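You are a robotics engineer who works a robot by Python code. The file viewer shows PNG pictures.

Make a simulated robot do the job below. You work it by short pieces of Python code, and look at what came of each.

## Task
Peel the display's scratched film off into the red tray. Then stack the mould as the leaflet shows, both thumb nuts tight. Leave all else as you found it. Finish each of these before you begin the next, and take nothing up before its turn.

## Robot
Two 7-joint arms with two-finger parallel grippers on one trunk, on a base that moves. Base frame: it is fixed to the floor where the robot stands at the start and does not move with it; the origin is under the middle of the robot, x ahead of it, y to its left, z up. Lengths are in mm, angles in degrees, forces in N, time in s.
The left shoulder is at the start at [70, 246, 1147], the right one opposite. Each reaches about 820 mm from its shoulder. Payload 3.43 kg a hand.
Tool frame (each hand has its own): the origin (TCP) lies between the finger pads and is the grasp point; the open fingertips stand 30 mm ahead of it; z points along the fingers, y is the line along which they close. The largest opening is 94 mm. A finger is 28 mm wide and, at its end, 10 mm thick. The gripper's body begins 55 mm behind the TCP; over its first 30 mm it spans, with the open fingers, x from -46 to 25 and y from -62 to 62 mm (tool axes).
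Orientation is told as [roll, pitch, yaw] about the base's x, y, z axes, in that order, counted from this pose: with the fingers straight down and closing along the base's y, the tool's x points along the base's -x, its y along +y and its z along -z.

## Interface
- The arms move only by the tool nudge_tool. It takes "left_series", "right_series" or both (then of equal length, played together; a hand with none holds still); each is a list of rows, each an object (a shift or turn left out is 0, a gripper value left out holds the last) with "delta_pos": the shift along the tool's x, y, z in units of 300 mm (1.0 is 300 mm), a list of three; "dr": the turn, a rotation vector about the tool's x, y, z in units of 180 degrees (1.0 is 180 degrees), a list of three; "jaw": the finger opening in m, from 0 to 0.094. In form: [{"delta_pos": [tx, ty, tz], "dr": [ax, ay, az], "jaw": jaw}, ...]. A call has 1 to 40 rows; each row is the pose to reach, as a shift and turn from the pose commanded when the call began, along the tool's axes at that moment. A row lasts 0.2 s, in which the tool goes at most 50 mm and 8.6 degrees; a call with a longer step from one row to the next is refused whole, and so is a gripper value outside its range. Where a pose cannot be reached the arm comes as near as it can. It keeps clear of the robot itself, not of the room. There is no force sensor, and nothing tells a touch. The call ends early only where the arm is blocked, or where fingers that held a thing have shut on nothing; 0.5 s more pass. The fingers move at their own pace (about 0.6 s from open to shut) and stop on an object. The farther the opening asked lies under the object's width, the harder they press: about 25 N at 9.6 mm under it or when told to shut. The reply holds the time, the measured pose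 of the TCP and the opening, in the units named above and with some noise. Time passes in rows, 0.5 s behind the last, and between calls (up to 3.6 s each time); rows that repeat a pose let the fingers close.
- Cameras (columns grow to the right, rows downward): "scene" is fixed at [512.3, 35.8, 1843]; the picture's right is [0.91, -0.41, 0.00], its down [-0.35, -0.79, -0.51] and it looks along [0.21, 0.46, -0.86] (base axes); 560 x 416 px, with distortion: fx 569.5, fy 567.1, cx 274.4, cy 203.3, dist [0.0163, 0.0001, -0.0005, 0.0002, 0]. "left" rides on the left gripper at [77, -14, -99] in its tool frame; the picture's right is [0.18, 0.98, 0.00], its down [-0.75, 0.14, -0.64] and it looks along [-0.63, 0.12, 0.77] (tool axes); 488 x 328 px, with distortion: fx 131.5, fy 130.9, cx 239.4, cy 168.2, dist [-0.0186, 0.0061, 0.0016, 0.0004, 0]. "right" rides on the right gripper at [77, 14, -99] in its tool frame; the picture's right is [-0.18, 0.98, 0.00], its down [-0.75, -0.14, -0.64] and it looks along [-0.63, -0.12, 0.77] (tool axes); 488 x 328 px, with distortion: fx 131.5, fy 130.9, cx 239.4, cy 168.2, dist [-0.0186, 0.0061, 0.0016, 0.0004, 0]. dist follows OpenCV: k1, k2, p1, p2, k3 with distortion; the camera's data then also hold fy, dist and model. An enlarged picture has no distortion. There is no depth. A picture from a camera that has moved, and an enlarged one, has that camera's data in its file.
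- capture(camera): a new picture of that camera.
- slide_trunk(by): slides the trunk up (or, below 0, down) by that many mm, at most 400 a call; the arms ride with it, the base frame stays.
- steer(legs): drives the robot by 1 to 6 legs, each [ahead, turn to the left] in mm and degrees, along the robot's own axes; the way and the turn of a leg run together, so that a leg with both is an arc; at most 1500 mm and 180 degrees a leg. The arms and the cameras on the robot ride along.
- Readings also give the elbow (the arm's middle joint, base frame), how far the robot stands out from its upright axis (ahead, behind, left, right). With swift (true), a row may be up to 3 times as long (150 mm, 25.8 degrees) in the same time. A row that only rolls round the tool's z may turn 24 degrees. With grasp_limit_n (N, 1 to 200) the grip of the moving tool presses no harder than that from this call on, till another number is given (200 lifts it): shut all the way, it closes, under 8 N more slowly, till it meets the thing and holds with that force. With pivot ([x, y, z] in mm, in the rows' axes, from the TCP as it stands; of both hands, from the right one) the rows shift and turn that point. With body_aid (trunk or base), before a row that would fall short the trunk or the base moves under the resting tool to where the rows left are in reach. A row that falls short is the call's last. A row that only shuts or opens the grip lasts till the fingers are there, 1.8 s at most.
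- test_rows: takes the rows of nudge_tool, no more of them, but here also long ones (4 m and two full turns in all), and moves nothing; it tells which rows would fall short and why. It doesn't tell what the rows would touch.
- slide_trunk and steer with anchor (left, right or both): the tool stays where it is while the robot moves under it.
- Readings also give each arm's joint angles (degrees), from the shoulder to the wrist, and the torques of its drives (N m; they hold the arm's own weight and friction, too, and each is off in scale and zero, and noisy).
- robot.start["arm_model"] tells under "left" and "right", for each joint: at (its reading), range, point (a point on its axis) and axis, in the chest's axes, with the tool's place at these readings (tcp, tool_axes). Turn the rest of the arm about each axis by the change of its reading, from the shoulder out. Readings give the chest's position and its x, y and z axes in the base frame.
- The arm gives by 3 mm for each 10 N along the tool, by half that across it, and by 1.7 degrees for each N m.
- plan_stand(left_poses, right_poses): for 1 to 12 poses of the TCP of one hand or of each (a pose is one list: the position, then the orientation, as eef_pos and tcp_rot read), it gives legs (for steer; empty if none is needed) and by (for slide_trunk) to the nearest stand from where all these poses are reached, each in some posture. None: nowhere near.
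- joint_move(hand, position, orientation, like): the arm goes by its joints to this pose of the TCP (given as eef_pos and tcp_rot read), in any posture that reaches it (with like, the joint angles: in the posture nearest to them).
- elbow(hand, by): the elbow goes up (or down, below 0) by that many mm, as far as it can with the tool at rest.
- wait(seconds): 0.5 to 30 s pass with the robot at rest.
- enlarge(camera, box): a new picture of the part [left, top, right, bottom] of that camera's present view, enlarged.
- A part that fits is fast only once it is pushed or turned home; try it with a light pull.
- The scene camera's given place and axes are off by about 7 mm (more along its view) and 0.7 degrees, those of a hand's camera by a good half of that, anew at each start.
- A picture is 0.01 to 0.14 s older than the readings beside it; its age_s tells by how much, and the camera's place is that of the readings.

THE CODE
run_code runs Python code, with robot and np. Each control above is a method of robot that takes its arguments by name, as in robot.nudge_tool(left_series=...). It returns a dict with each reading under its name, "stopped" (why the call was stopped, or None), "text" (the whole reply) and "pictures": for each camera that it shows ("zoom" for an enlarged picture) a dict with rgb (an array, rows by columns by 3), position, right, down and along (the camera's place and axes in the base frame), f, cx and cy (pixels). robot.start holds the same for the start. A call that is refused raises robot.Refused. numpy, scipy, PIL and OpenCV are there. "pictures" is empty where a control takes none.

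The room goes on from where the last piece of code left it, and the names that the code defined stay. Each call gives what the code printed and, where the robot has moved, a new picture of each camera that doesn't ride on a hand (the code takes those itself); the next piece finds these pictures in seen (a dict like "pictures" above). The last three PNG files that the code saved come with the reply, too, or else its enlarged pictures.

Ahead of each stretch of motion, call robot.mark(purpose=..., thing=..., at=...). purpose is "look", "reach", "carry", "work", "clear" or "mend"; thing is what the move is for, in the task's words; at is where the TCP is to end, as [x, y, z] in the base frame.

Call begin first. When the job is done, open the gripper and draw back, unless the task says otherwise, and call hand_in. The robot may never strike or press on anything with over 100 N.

Request:
begin()

```text
The code runs in /workdir/runs/start0.
time: 0.0
left_eef_pos: [379.1, 448.6, 1119.7]
left_tcp_rot: [0.1, 0.0, 0.0]
left_gripper_width: 94.3
left_joint angles: [166.3, -9.1, -41.9, 111.2, 39.2, -77.2, -25.9]
left_joint torques: [6.54, -3.09, -1.75, -7.56, -0.01, 0.05, -0.04]
left_elbow: [160.2, 221.4, 1422.3]
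right_eef_pos: [356.9, 37.2, 1162.3]
right_tcp_rot: [0.0, 0.1, 0.0]
right_gripper_width: 94.0
right_joint angles: [126.1, 15.0, 89.6, 98.9, 88.2, 114.2, -132.9]
right_joint torques: [12.3, 3.54, 5.97, -3.9, -0.03, -0.14, -0.02]
right_elbow: [299.4, -292.9, 1316.3]
trunk travel left (down, up): [-727.0, 113.0]
robot x, y, heading: [1.4, -0.8, 0.2]
stands out: [435.0, 272.0, 510.0, 345.0]
chest position: [0.9, 0.7, 1146.3]
chest axes: [[1.0, 0.0, -0.0001], [0.0, 1.0, -0.0001], [0.0001, 0.0001, 1.0]]
at 0 s; pictures: scene
```

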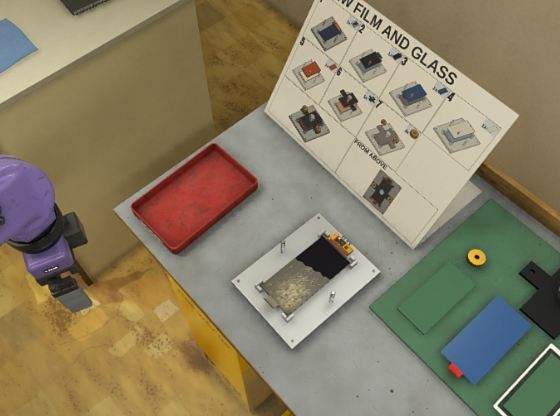

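```python
from PIL import Image
print(robot.start.keys())
print(robot.start['arm_model'])
def save(p,name,scale=1):
    im=Image.fromarray(p['rgb'])
    if scale!=1: im=im.resize((int(im.width*scale),int(im.height*scale)),Image.LANCZOS)
    im.save(name)
r=robot.enlarge(camera='scene',box=[260,0,530,250]); print(r['text']); z=r['pictures']['zoom']; print({k:(v if k!='rgb' else v.shape) for k,v in z.items()}); save(z,'a.png')
r=robot.capture(camera='left'); save(r['pictures']['left'],'b.png',2)
r=robot.capture(camera='right'); save(r['pictures']['right'],'c.png',2)
print({k:(v if k!='rgb' else v.shape) for k,v in r['pictures']['right'].items()})
```

```text
dict_keys(['stopped', 'text', 'time', 'left_eef_pos', 'left_tcp_rot', 'left_gripper_width', 'left_joint angles', 'left_joint torques', 'left_elbow', 'right_eef_pos', 'right_tcp_rot', 'right_gripper_width', 'right_joint angles', 'right_joint torques', 'right_elbow', 'trunk travel left (down, up)', 'robot x, y, heading', 'stands out', 'chest position', 'chest axes', 'pictures', 'arm_model'])
{'left': {'at': [166.3, -9.1, -41.86, 111.2, 39.21, -77.19, -25.88], 'range': [[-66.0, 170.0], [-23.0, 147.0], [-147.0, 147.0], [2.0, 144.0], [-164.0, 164.0], [-164.0, 164.0], [-172.0, 172.0]], 'point': [[69.9, 176.9, 0.1], [69.9, 246.2, 0.1], [90.2, 232.4, 83.4], [159.7, 219.9, 275.7], [239.9, 294.4, 257.0], [379.4, 447.2, 162.4], [379.5, 447.2, 107.4]], 'axis': [[0.0, -1.0, -0.0001], [-0.9716, 0.0, 0.2367], [-0.2337, 0.1583, -0.9593], [-0.6204, 0.7354, 0.2725], [-0.6135, -0.6715, 0.4155], [0.3769, -0.7797, 0.5001], [-0.0009, -0.0005, 1.0]], 'slides': [False, False, False, False, False, False, False], 'tcp': [379.6, 447.3, -27.6], 'tool_axes': [[-1.0, 0.0008, -0.0009], [0.0007, 1.0, 0.0005], [0.0009, 0.0005, -1.0]]}, 'right': {'at':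 [126.06, 15.03, 89.63, 98.88, 88.18, 114.2, -132.89], 'range': [[-66.0, 170.0], [-23.0, 147.0], [-147.0, 147.0], [2.0, 144.0], [-164.0, 164.0], [-164.0, 164.0], [-172.0, 172.0]], 'point': [[69.9, -177.2, 0.1], [69.9, -246.4, 0.0], [137.7, -268.9, 49.4], [302.3, -292.9, 169.0], [335.8, -189.6, 192.6], [356.3, 36.5, 205.8], [356.3, 36.5, 150.8]], 'axis': [[0.0, -1.0, -0.0001], [0.5887, 0.0001, -0.8084], [0.7807, -0.2594, 0.5685], [-0.5873, 0.0062, 0.8093], [0.0903, 0.9942, 0.058], [-0.6348, 0.5898, -0.4991], [-0.0008, 0.0009, -1.0]], 'slides': [False, False, False, False, False, False, False], 'tcp': [356.2, 36.7, 15.8], 'tool_axes': [[-1.0, 0.0001, 0.0008], [0.0001, 1.0, 0.0009], [-0.0008, 0.0009, -1.0]]}}
1.65 times; it has an f, cx and cy of its own
{'position': array([ 512.3,   35.8, 1843. ]), 'right': array([ 0.9114, -0.4114,  0.    ]), 'down': array([-0.3544, -0.7851, -0.5079]), 'along': array([ 0.209 ,  0.4629, -0.8614]), 'f': 940.1, 'cx': 81.6, 'cy': 336.1, 'age_s': 0.08, 'rgb': (414, 560, 3)}
{'position': array([ 279.8,   49.3, 1260.3]), 'right': array([1.846e-01, 9.828e-01, 1.000e-04]), 'down': array([ 0.7556, -0.1419,  0.6394]), 'along': array([ 0.6284, -0.1179, -0.7689]), 'f': 131.5, 'cx': 239.4, 'cy': 168.2, 'fy': 130.9, 'dist': array([-0.0186,  0.0061,  0.0016,  0.0004,  0.    ]), 'model': 'radial', 'age_s': 0.093, 'rgb': (328, 488, 3)}
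at 0 s; pictures: a.png, b.png, c.png
```

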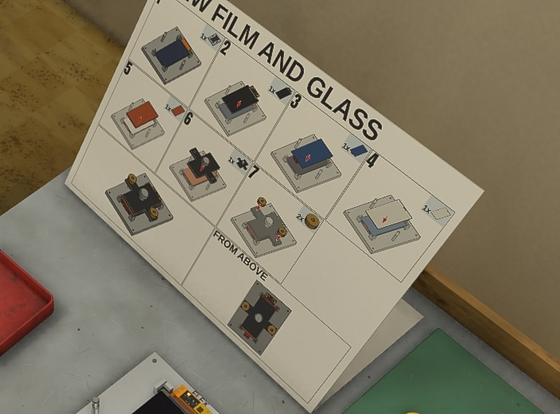

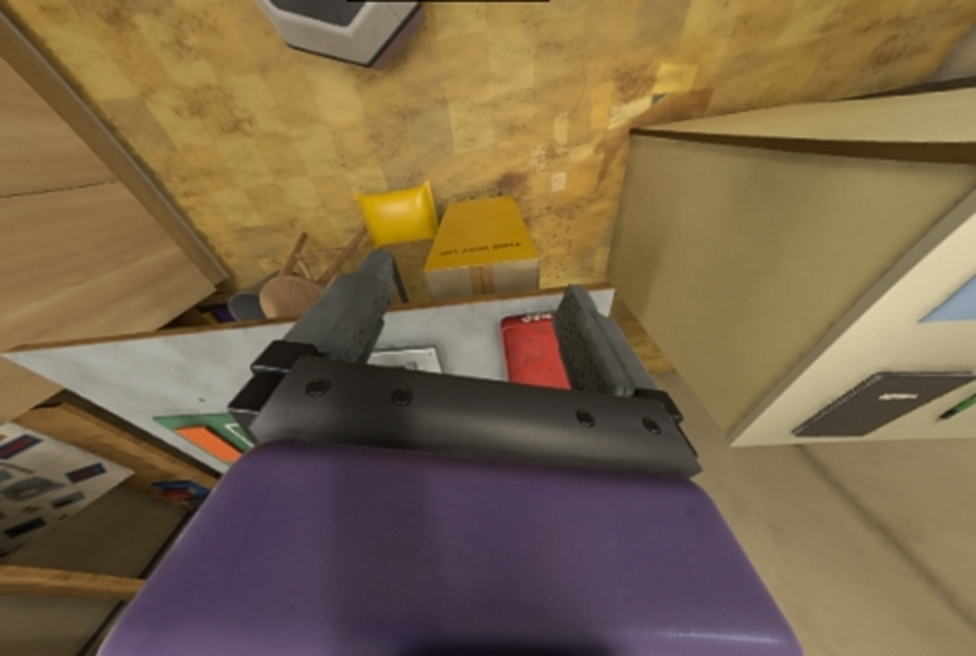

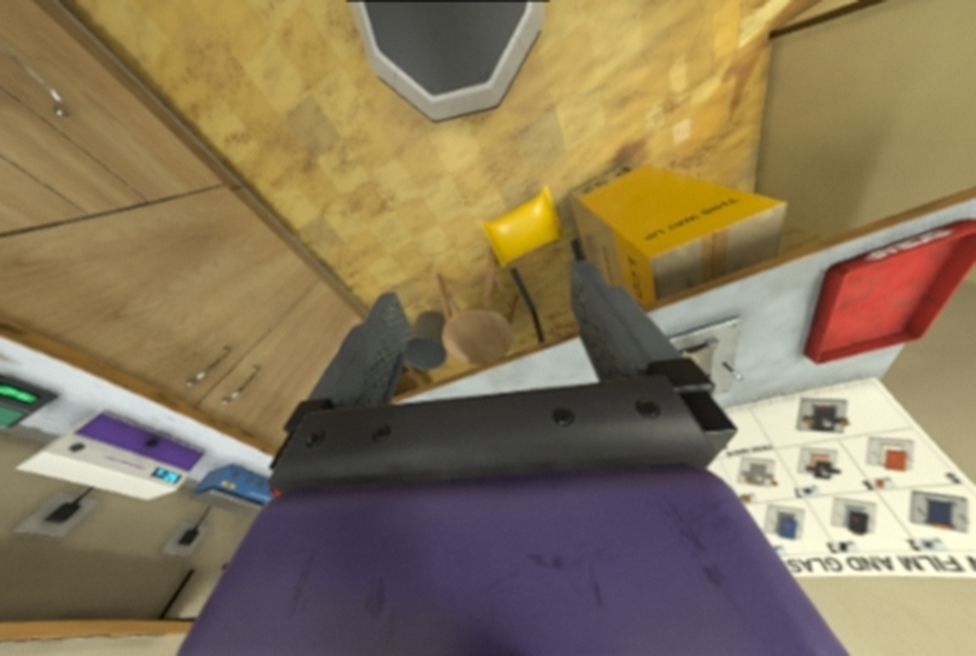

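```python
def zoom(cam,box,name=None,scale=1.6):
    z=robot.enlarge(camera=cam,box=[int(b) for b in box])['pictures']['zoom']
    if name: save(z,name,scale)
    return z
z=zoom('scene',[300,5,400,85],'a.png',2)
z=zoom('scene',[340,35,440,120],'b.png',2)
z=zoom('scene',[385,70,505,160],'c.png',2)
```

```text
at 0 s; pictures: a.png, b.png, c.png
```

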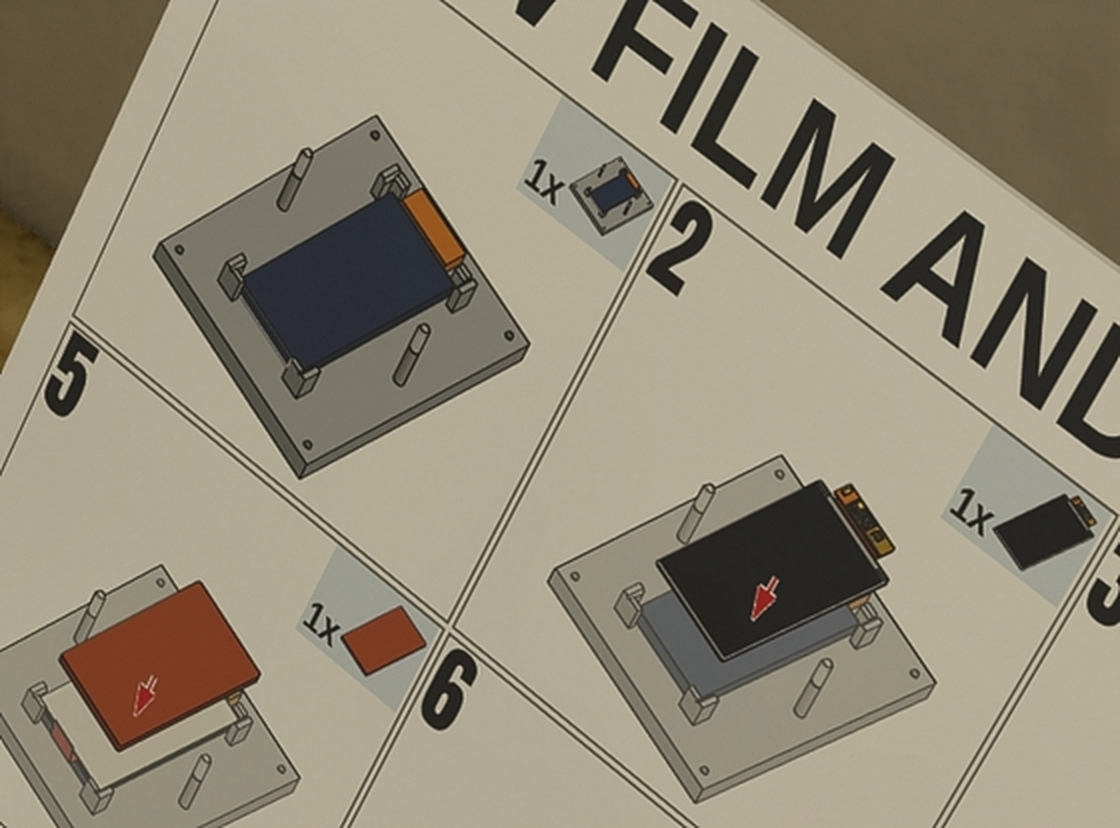

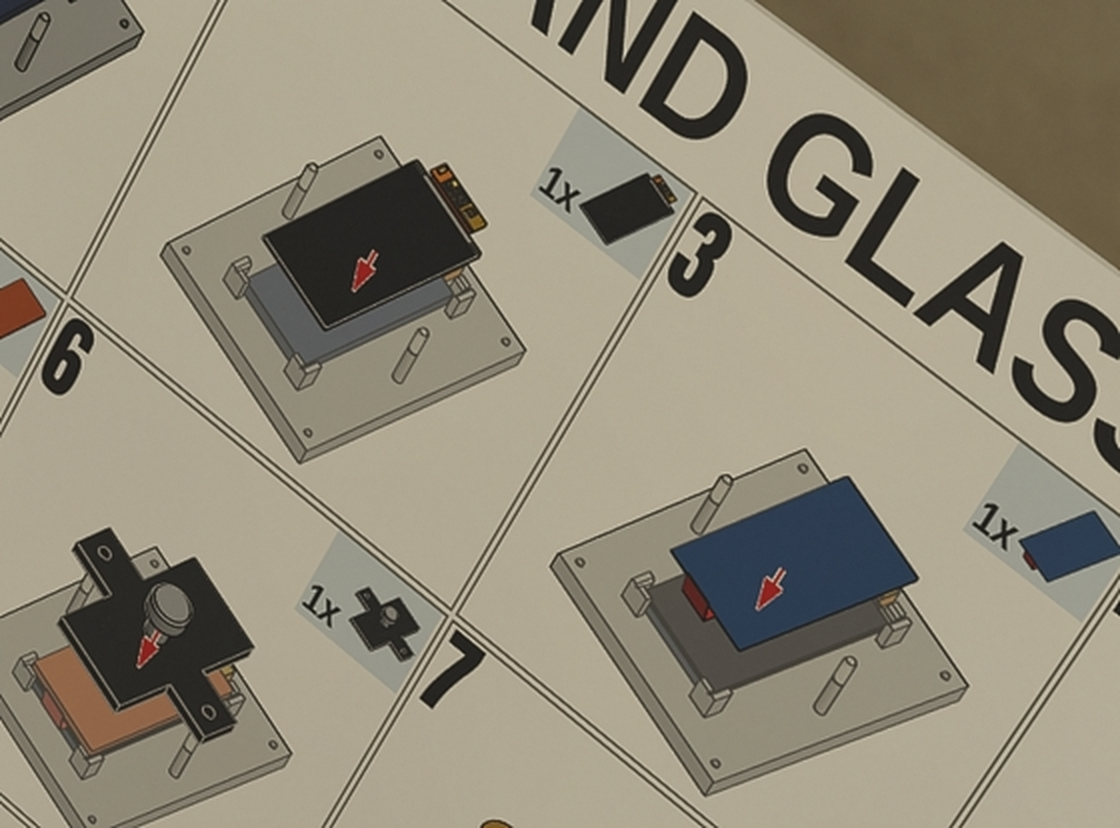

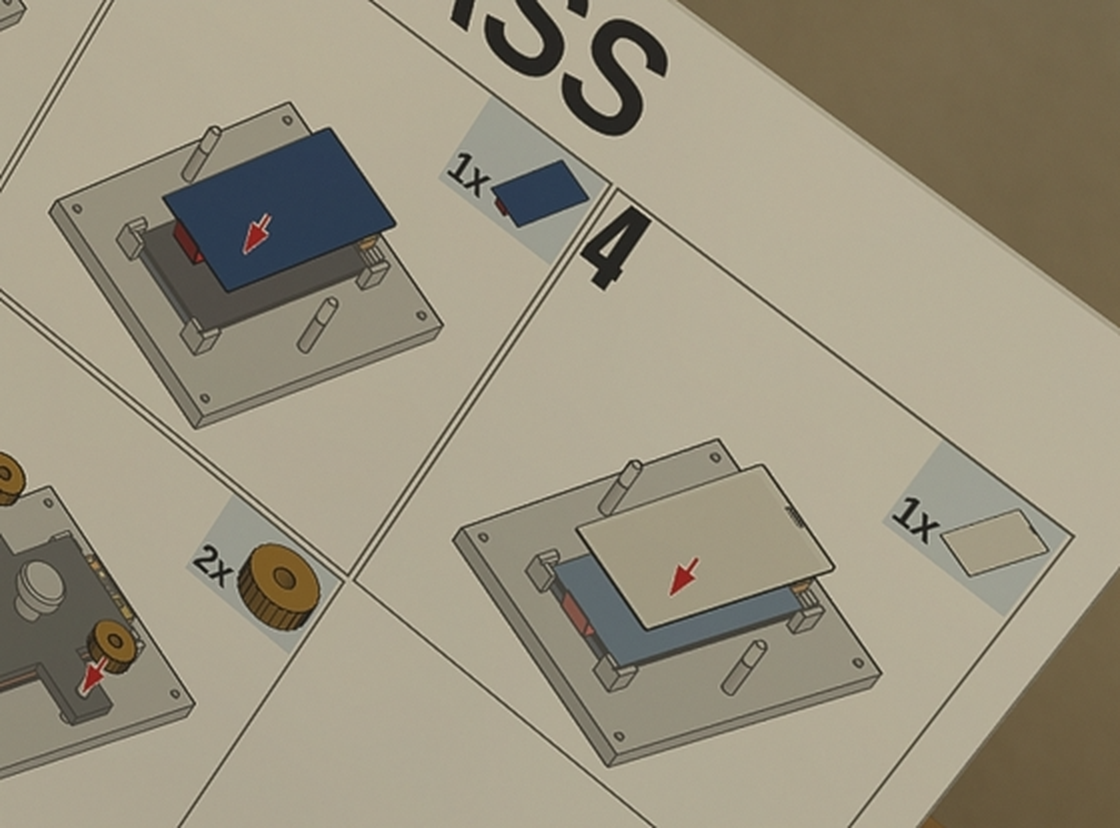

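```python
z=zoom('scene',[280,50,380,130],'a.png',2)
z=zoom('scene',[330,85,430,165],'b.png',2)
z=zoom('scene',[335,150,430,222],'c.png',2)
```

```text
at 0 s; pictures: a.png, b.png, c.png
```

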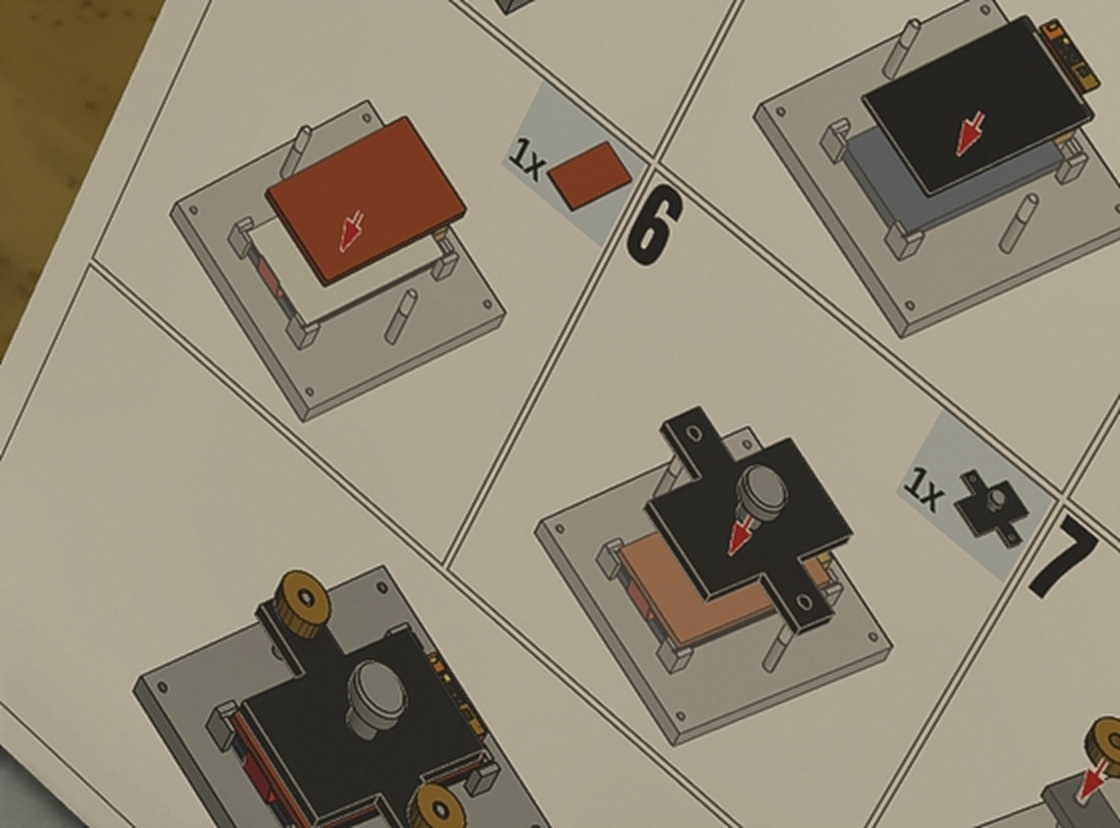

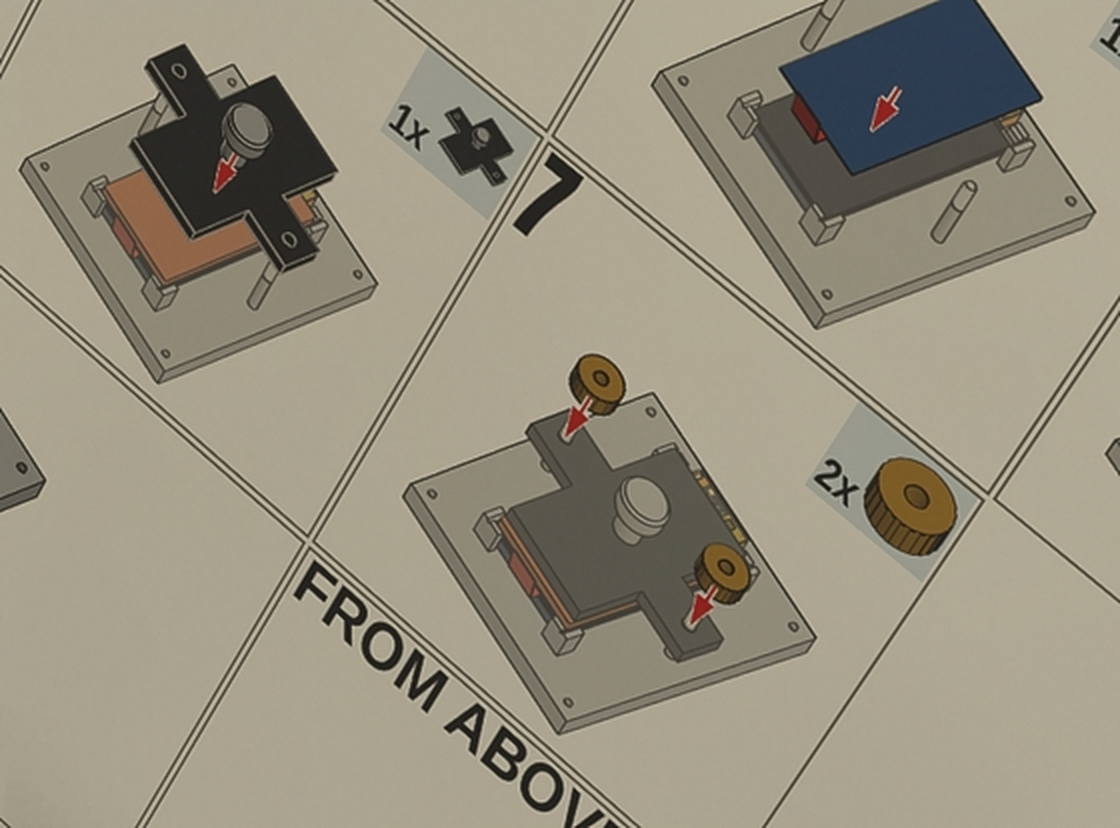

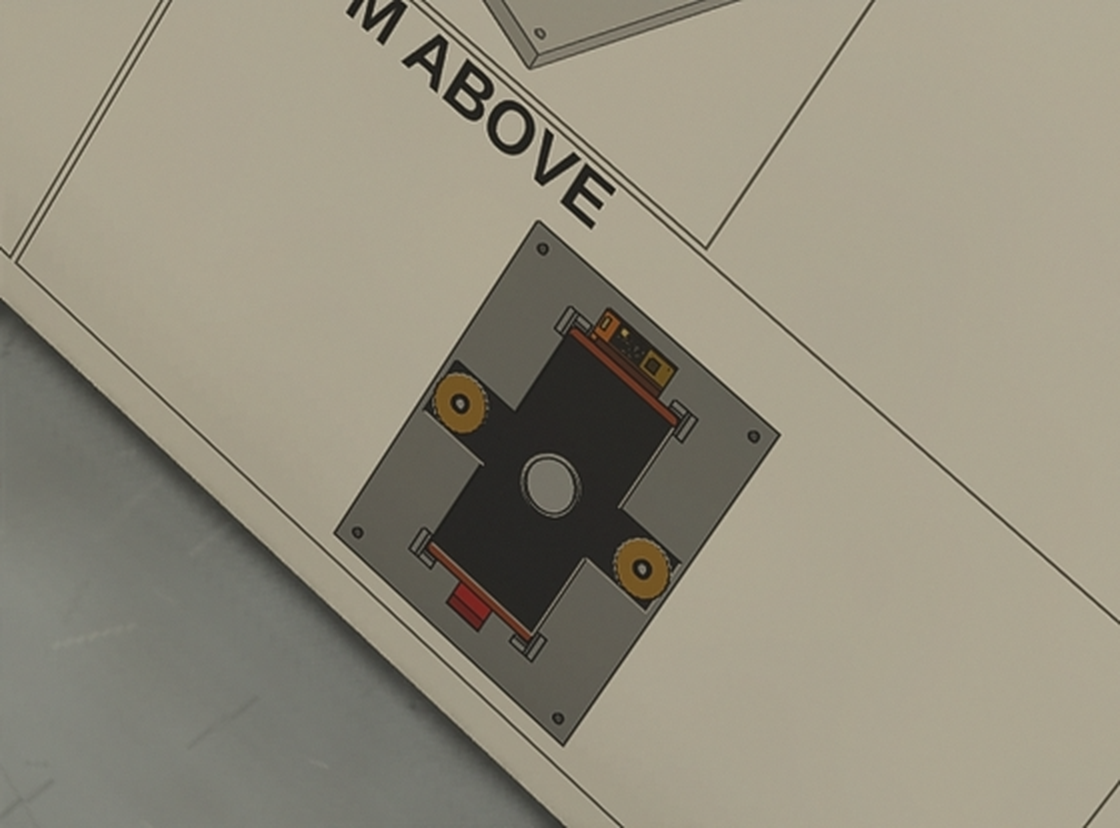

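```python
z=zoom('scene',[225,205,390,355],'a.png',2)
z=zoom('scene',[380,230,560,416],'b.png',2)
z=zoom('scene',[265,90,355,157],'c.png',2)
```

```text
at 0 s; pictures: a.png, b.png, c.png
```

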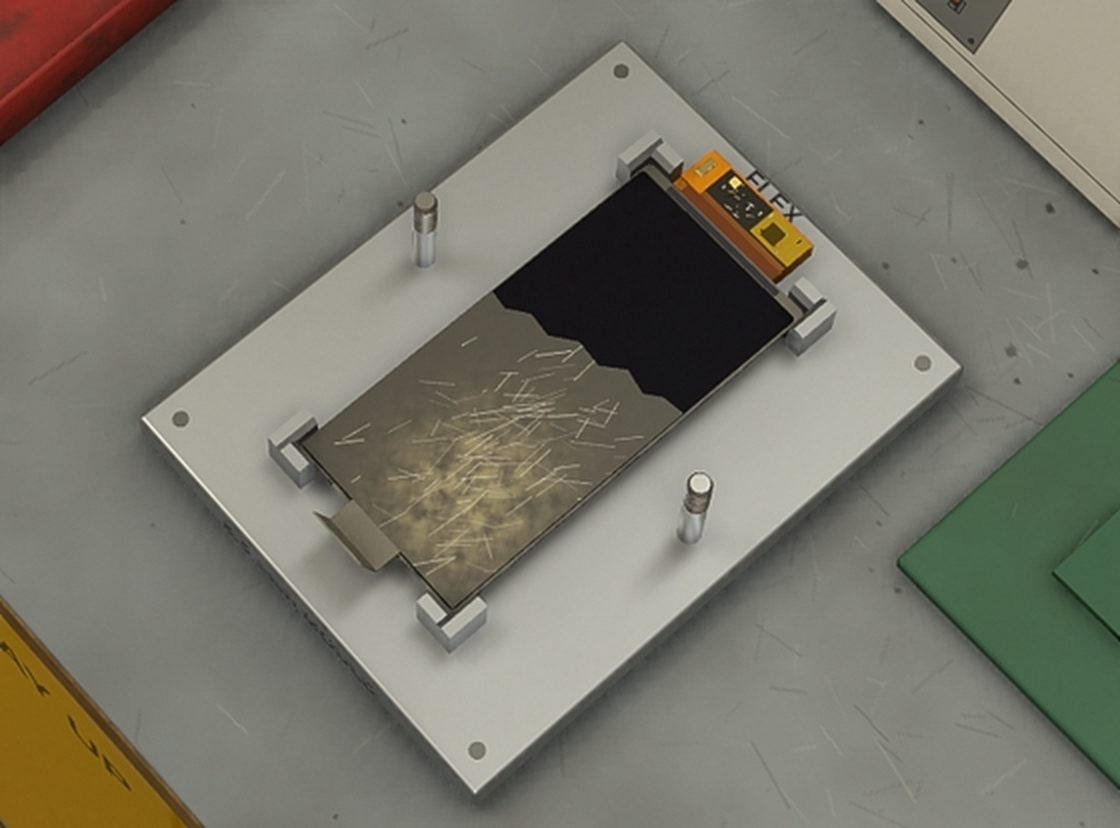

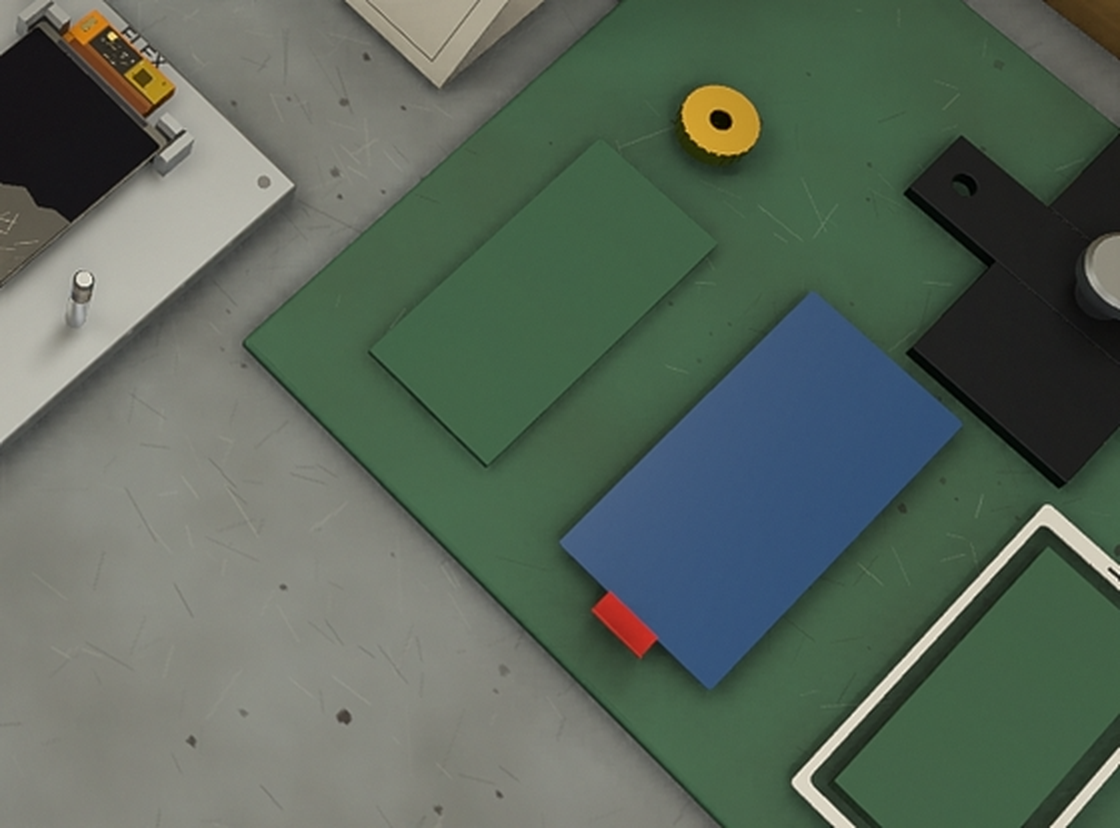

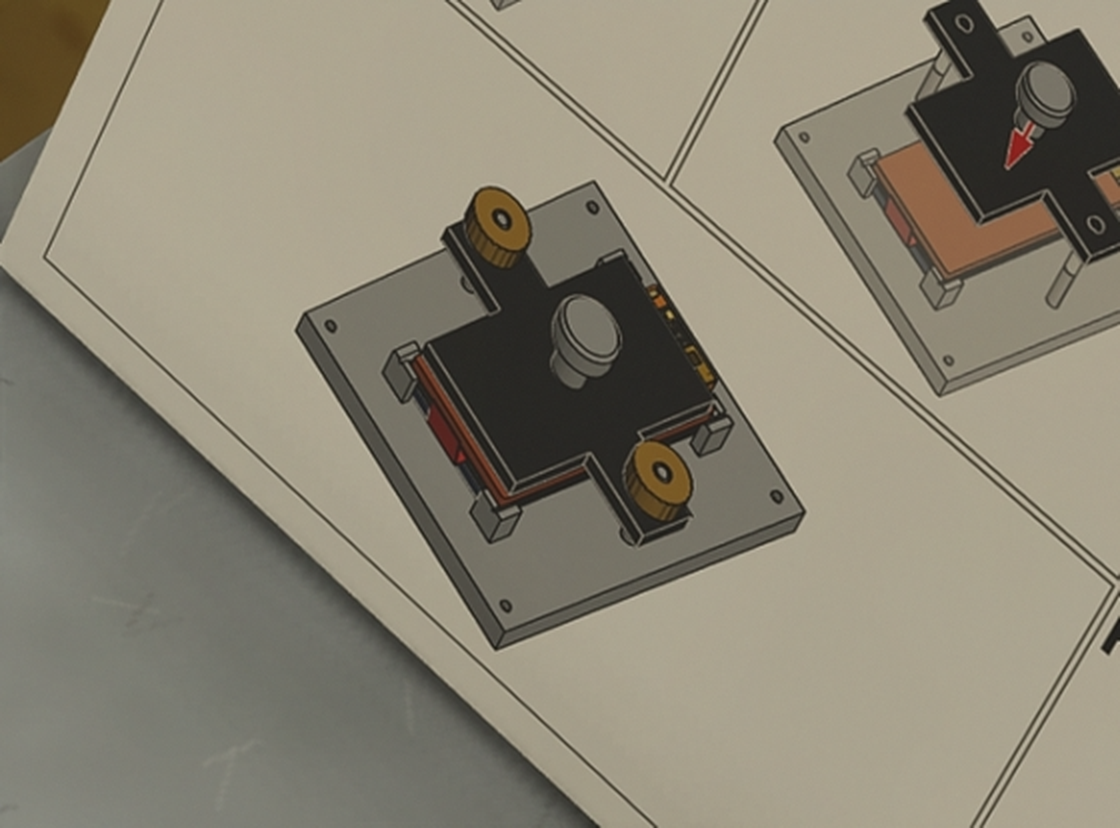

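```python
zl1=zoom('left',[60,170,160,245],'a.png',2)
zl2=zoom('left',[175,130,315,215],'b.png',2)
zr1=zoom('right',[320,95,488,215],'c.png',2)
for z in (zl1,zl2,zr1): print({k:(v if k!='rgb' else v.shape) for k,v in z.items()})
```

```text
{'position': array([ 302.3,  431.1, 1218.4]), 'right': array([-1.818e-01,  9.833e-01,  1.000e-04]), 'down': array([0.7532, 0.1392, 0.6429]), 'along': array([ 0.6322,  0.1169, -0.7659]), 'f': 563.7, 'cx': 805.6, 'cy': -6.3, 'age_s': 0.074, 'rgb': (327, 488, 3)}
{'position': array([ 302.3,  431.1, 1218.4]), 'right': array([-1.818e-01,  9.833e-01,  1.000e-04]), 'down': array([0.7532, 0.1392, 0.6429]), 'along': array([ 0.6322,  0.1169, -0.7659]), 'f': 455.3, 'cx': 224.3, 'cy': 149.0, 'age_s': 0.074, 'rgb': (327, 488, 3)}
{'position': array([ 279.8,   49.3, 1260.3]), 'right': array([1.846e-01, 9.828e-01, 1.000e-04]), 'down': array([ 0.7556, -0.1419,  0.6394]), 'along': array([ 0.6284, -0.1179, -0.7689]), 'f': 352.4, 'cx': -194.0, 'cy': 200.8, 'age_s': 0.093, 'rgb': (327, 488, 3)}
at 0 s; pictures: a.png, b.png, c.png
```

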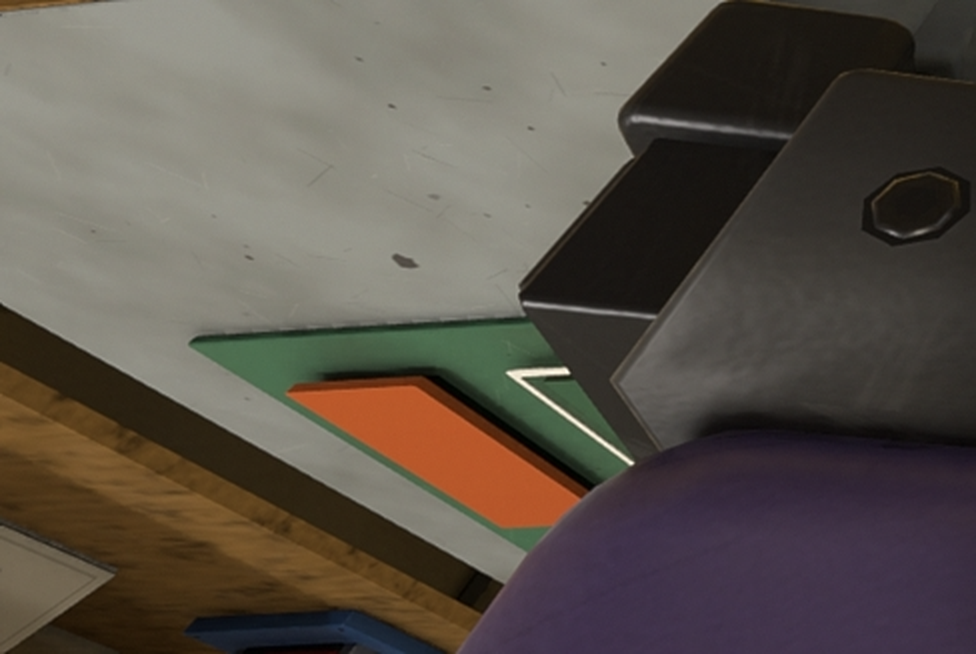

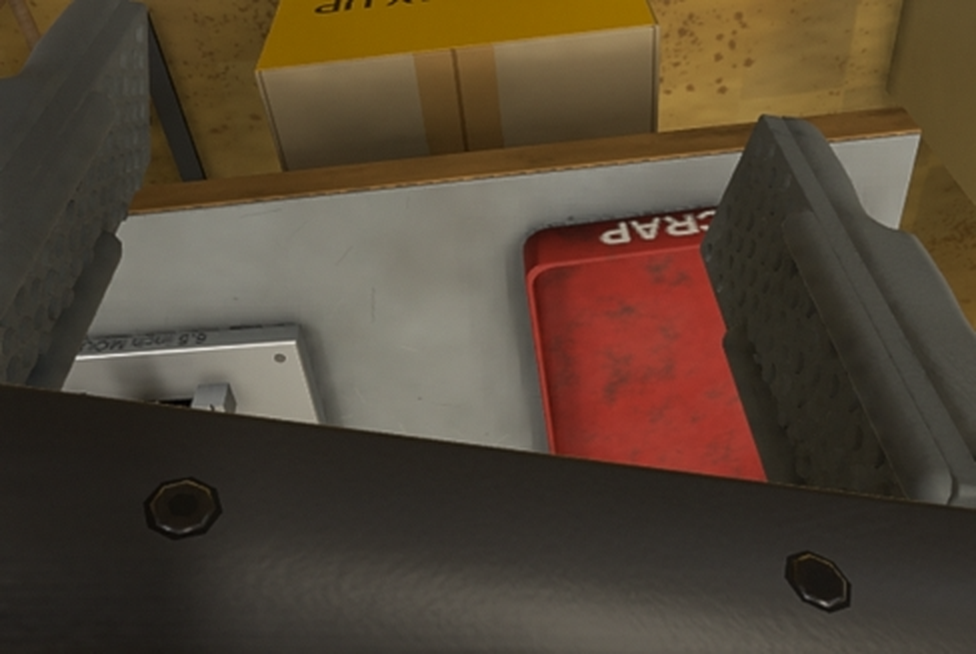

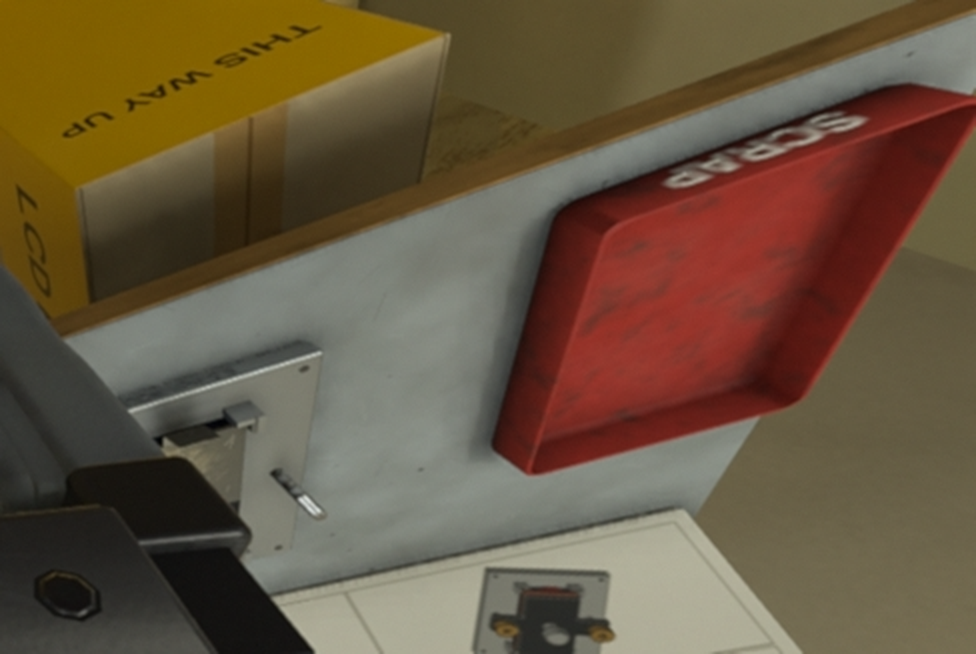

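```python
import cv2
from scipy.spatial.transform import Rotation as Rot
from scipy.optimize import least_squares
np.set_printoptions(precision=2,suppress=True,linewidth=160)
def ray(p,u,v,s=1):
    u=(u+0.5)/s-0.5; v=(v+0.5)/s-0.5
    if 'dist' in p:
        K=np.array([[p['f'],0,p['cx']],[0,p.get('fy',p['f']),p['cy']],[0,0,1]])
        x,y=cv2.undistortPoints(np.array([[[u,v]]],float),K,np.array(p['dist']))[0,0]
    else:
        x=(u-p['cx'])/p['f']; y=(v-p['cy'])/p['f']
    d=np.array(p['along'])+x*np.array(p['right'])+y*np.array(p['down'])
    return np.array(p['position'],float),d/np.linalg.norm(d)
def tri(rays):
    A=np.zeros((3,3));b=np.zeros(3)
    for o,d in rays:
        M=np.eye(3)-np.outer(d,d);A+=M;b+=M@o
    x=np.linalg.solve(A,b)
    return x,np.array([np.linalg.norm(np.cross(x-o,d)) for o,d in rays])
def onz(p,u,v,z,s=1):
    o,d=ray(p,u,v,s); return o+d*(z-o[2])/d[2]
def proj(p,X,s=1):
    X=np.atleast_2d(X)-np.array(p['position']); c=np.stack([X@p['right'],X@p['down'],X@p['along']],1)
    if 'dist' in p:
        K=np.array([[p['f'],0,p['cx']],[0,p.get('fy',p['f']),p['cy']],[0,0,1]])
        uv=cv2.projectPoints(c,np.zeros(3),np.zeros(3),K,np.array(p['dist']))[0][:,0]
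    else: uv=c[:,:2]/c[:,2:]*p['f']+[p['cx'],p['cy']]
    return (uv+0.5)*s-0.5
zm=zoom('scene',[225,205,390,355])
print(tri([ray(zm,180,419,2),ray(zl2,279,357,2),ray(zr1,304,369,2)]))
print(tri([ray(zl2,279,357,2),ray(zr1,304,369,2)]))
print(tri([ray(zm,426,199,2),ray(zr1,321,513,2)]))
print(tri([ray(zm,621,71,2),ray(zr1,279,547,2)]))
s0=robot.start['pictures']['scene']
print(tri([ray(s0,113.5,208.5),ray(zl2,921,131,2)]))
zt=zoom('scene',[245,265,320,328],'a.png',2)
zf=zoom('scene',[305,220,380,278],'b.png',2)
zr2=zoom('right',[330,152,390,197],'c.png',2)
```

```text
(array([609.92, 411.82, 916.15]), array([5.74, 8.58, 3.49]))
(array([601.3 , 407.22, 921.81]), array([4.65, 4.65]))
(array([710.03, 439.06, 952.28]), array([0.92, 0.92]))
(array([799.03, 472.43, 915.04]), array([0.6, 0.6]))
(array([455.45, 665.32, 881.54]), array([4.37, 4.37]))
at 0 s; pictures: a.png, b.png, c.png
```

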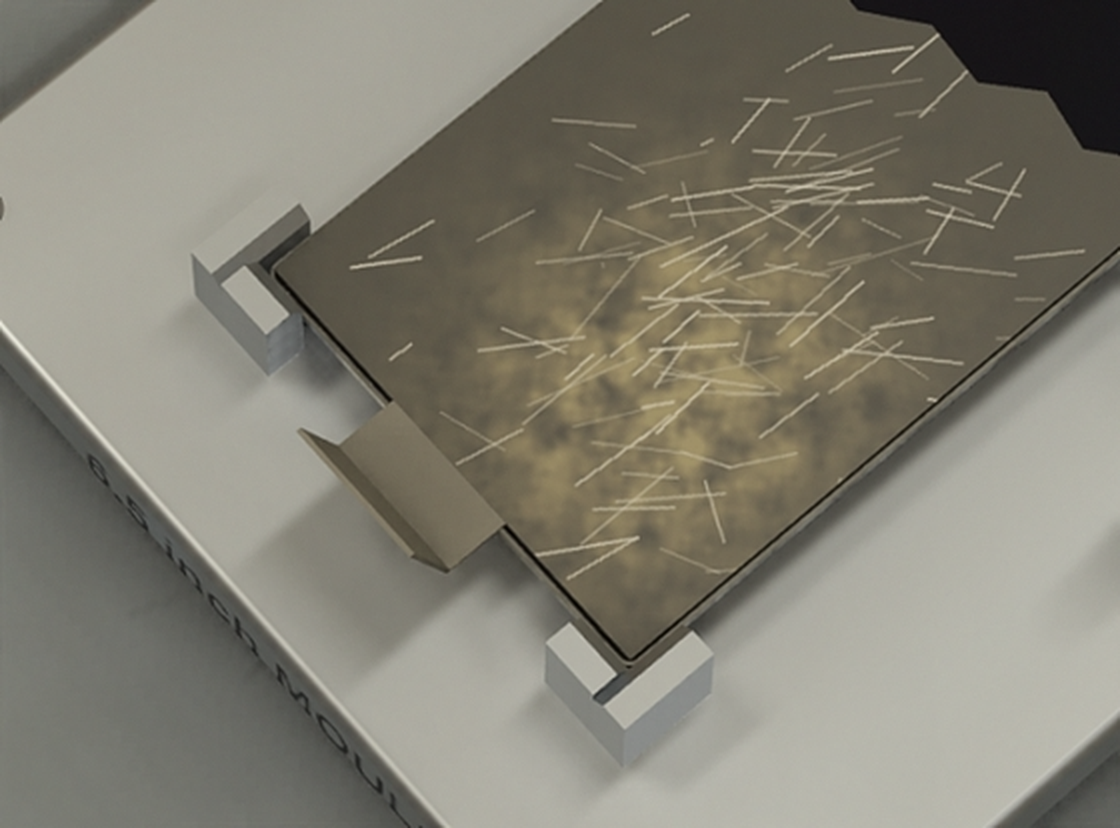

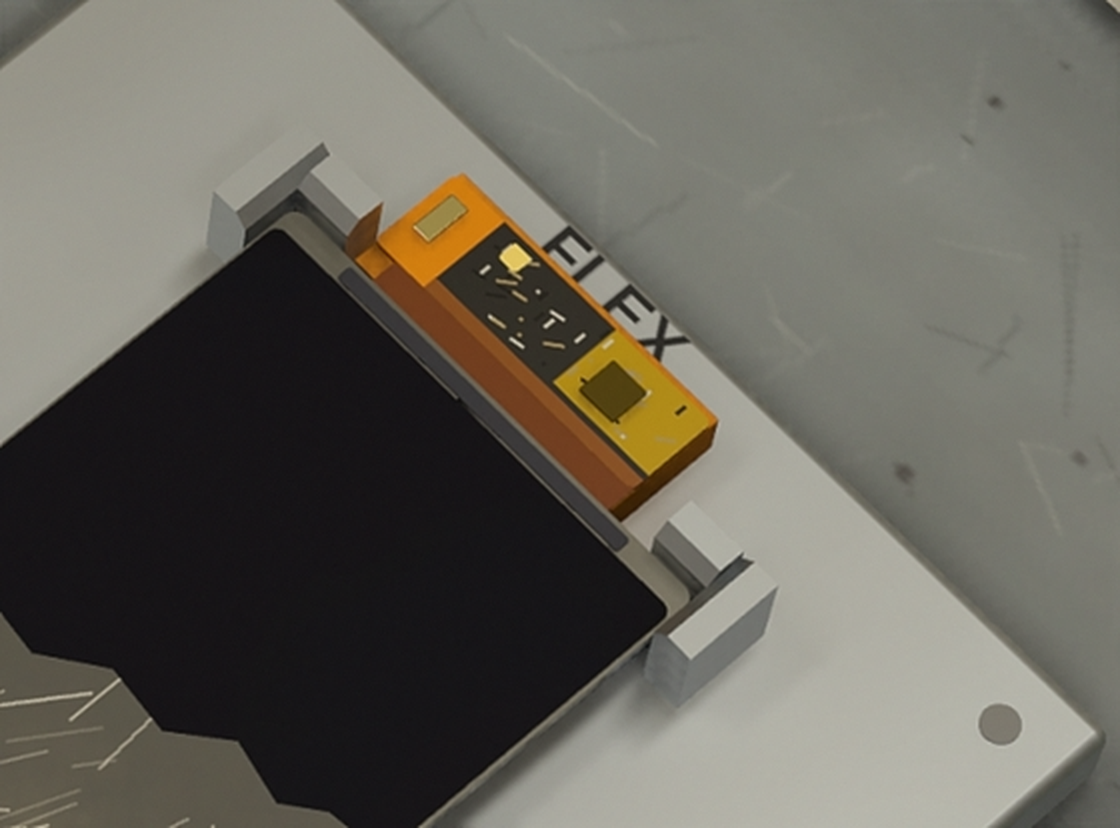

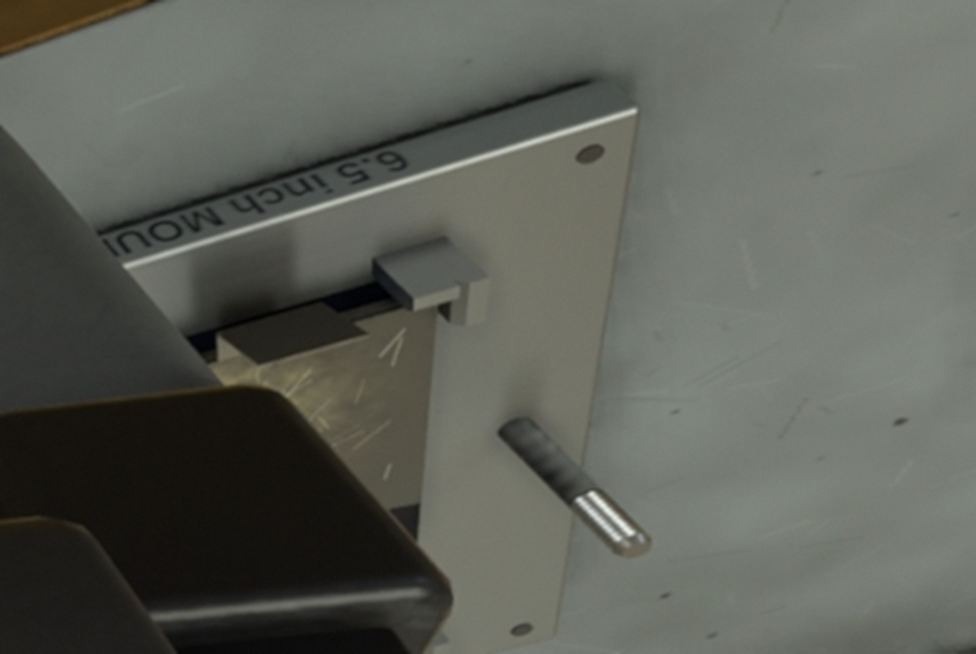

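```python
for n,(u,v) in dict(sNL=(180,419),sFL=(621,71),sFR=(922,363),sNR=(477,750),cNL=(141,418),cFL=(622,41),cFR=(961,367),cNR=(475,793),pL=(425,260),pR=(689,536)).items(): print(n,onz(zm,u,v,912,2))
for n,(u,v) in dict(pLt=(426,199),pRt=(700,483)).items(): print(n,onz(zm,u,v,952,2),onz(zm,u,v,962,2))
for n,(u,v) in dict(NL=(274,270),NR=(629,663),t1=(393,403),t2=(505,523),t3=(339,446),t4=(448,571)).items(): print(n,onz(zt,u,v,924,2))
for n,(u,v) in dict(t5=(299,429),t6=(411,556)).items(): print(n,onz(zt,u,v,940,2),onz(zt,u,v,945,2))
print(tri([ray(zt,299,429,2),ray(zr2,368,332,2)]),tri([ray(zt,411,556,2),ray(zr2,258,364,2)]))
print(tri([ray(zt,339,446,2),ray(zr2,324,303,2)]),tri([ray(zt,448,571,2),ray(zr2,217,333,2)]))
zp=zoom('scene',[380,230,560,416])
for n,(u,v) in dict(nut=(720,119),b1=(560,543),b2=(812,291),b3=(962,424),b4=(710,689),g1=(792,782),g2=(1046,504),hole=(964,184),knob=(1120,268),mat=(243,344)).items(): print(n,onz(zp,u,v,912,2))
for n,(u,v) in dict(o1=(288,392),o2=(420,386),o3=(502,528),mat=(189,343),g=(506,373)).items(): print(n,onz(zl1,u,v,912,2))
for n,(u,v) in dict(t1=(131,207),t2=(214,142),t3=(259,183),t4=(176,251)).items(): print(n,onz(s0,u,v,930))
for n,(u,v) in dict(e1=(113.5,208.5),e2=(296,415),l1=(265,111),l2=(415,249),l3=(481,193)).items(): print(n,onz(s0,u,v,900))
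```

```text
sNL [614.99 417.46 912.  ]
sFL [800.24 473.31 912.  ]
sFR [840.56 336.92 912.  ]
sNR [655.71 281.25 912.  ]
cNL [603.76 422.9  912.  ]
cFL [805.8  483.67 912.  ]
cFR [851.33 330.53 912.  ]
cNR [649.59 269.65 912.  ]
pL [709.79 436.23 912.  ]
pR [745.19 315.52 912.  ]
pLt [710.56 438.36 952.  ] [708.33 433.84 962.  ]
pRt [745.93 317.16 952.  ] [743.3 314.  962. ]
NL [645.48 388.7  924.  ]
NR [665.41 320.55 924.  ]
t1 [652.22 365.27 924.  ]
t2 [658.73 344.26 924.  ]
t3 [643.39 362.74 924.  ]
t4 [649.33 341.36 924.  ]
t5 [637.36 361.26 940.  ] [636.67 359.46 945.  ]
t6 [643.48 339.79 940.  ] [642.75 338.11 945.  ]
(array([636.84, 361.53, 941.13]), array([0.74, 0.74])) (array([643.02, 339.97, 941.16]), array([0.62, 0.62]))
(array([642.74, 363.29, 925.08]), array([1.03, 1.03])) (array([648.9 , 341.85, 924.61]), array([0.75, 0.75]))
nut [1022.82  285.13  912.  ]
b1 [869.47 164.9  912.  ]
b2 [1013.06  208.56  912.  ]
b3 [1033.26  140.78  912.  ]
b4 [889.79  97.78 912.  ]
g1 [897.79  58.96 912.  ]
g2 [1042.77  102.73  912.  ]
hole [1095.17  221.16  912.  ]
knob [1128.77  166.81  912.  ]
mat [800.18 280.88 912.  ]
o1 [ 940.54 -133.96  912.  ]
o2 [922.12 -65.36 912.  ]
o3 [1086.34  -93.57  912.  ]
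mat [ 899.76 -156.17  912.  ]
g [901.08 -17.47 912.  ]
t1 [488.43 628.39 930.  ]
t2 [682.85 705.2  930.  ]
t3 [725.65 579.48 930.  ]
t4 [534.3  508.33 930.  ]
e1 [456.26 658.37 900.  ]
e2 [612.29 174.71 900.  ]
l1 [816.95 759.14 900.  ]
l2 [935.78 347.48 900.  ]
l3 [1115.62  398.94  900.  ]
at 0 s; pictures: 021_zoom.png
```

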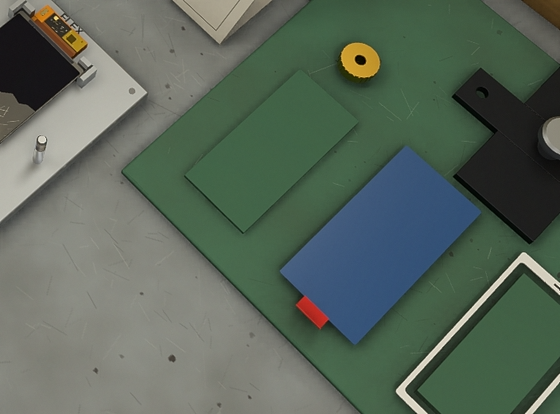

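```python
th=np.radians(17.9); U=np.array([np.cos(th),np.sin(th),0]); V=np.array([-np.sin(th),np.cos(th),0]); Z=np.array([0,0,1.])
def uv(p): return np.array([p@U,p@V,p[2]])
r0=robot.capture(camera='right')['pictures']['right']; l0=robot.capture(camera='left')['pictures']['left']
for n,(u,v) in dict(box1=(574,197),box2=(641,167),bag1=(484,224),bag2=(548,187),st1=(440,273),st2=(494,262),cab1=(60,0),cab2=(365,315),cab3=(770,35),cab4=(755,190)).items(): print(n,uv(onz(r0,u,v,0,2)))
for n,(u,v) in dict(box1=(449,203),box2=(514,196),bag1=(358,194),bag2=(430,182),st1=(304,234),cab2=(228,283),cab3=(632,131)).items(): print(n,uv(onz(l0,u,v,0,2)))
print(tri([ray(r0,650,255,2),ray(l0,425,270,2)]),tri([ray(r0,786,203,2),ray(l0,539,258,2)]))
print(tri([ray(r0,436,120,2),ray(l0,286,45,2)]),tri([ray(r0,498,107,2),ray(l0,368,66,2)]))
za=zoom('right',[150,0,400,190],'a.png',2)
zb=zoom('left',[90,0,330,170],'b.png',2)
def P(u,v,z): return u*U+v*V+z*Z
rp=[list(P(808,135,955))+[0,0,17],list(P(945,-370,940))+[0,0,17],list(P(1109,-190,955))+[0,0,17],list(P(1061,-43,935))+[0,0,17],list(P(1061,-340,935))+[0,0,17],list(P(808,198,975))+[0,0,17]]
lp=[list(P(718,135,955))+[0,0,107],list(P(764,389,1020))+[0,0,107]]
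print(robot.plan_stand(left_poses=lp,right_poses=rp)['text'])
```

```text
box1 [700.9  200.34   0.  ]
box2 [720.1  472.87   0.  ]
bag1 [ 615.66 -196.17    0.  ]
bag2 [610.37 113.84   0.  ]
st1 [ 723.78 -511.71    0.  ]
st2 [ 803.74 -238.6     0.  ]
cab1 [ -550.23 -1007.74     0.  ]
cab2 [  735.22 -1046.57     0.  ]
cab3 [535.01 878.35   0.  ]
cab4 [1040.69  893.22    0.  ]
box1 [676.92 153.92   0.  ]
box2 [685.48 429.1    0.  ]
bag1 [ 591.68 -215.92    0.  ]
bag2 [589.05  93.21   0.  ]
st1 [ 715.6  -531.54    0.  ]
cab2 [  896.7  -1066.23     0.  ]
cab3 [521.32 869.36   0.  ]
(array([560.18, 365.42, 720.75]), array([2.69, 2.69])) (array([490.61, 582.1 , 733.81]), array([4.89, 4.89]))
(array([247.25, -77.74, 239.3 ]), array([3.06, 3.06])) (array([248.83, 112.19, 205.5 ]), array([5.68, 5.68]))
legs: [[0.0, 9.5], [456.2, 0.0], [0.0, 50.5]]
by: 100.0
at 0 s; pictures: scene, a.png, b.png
```

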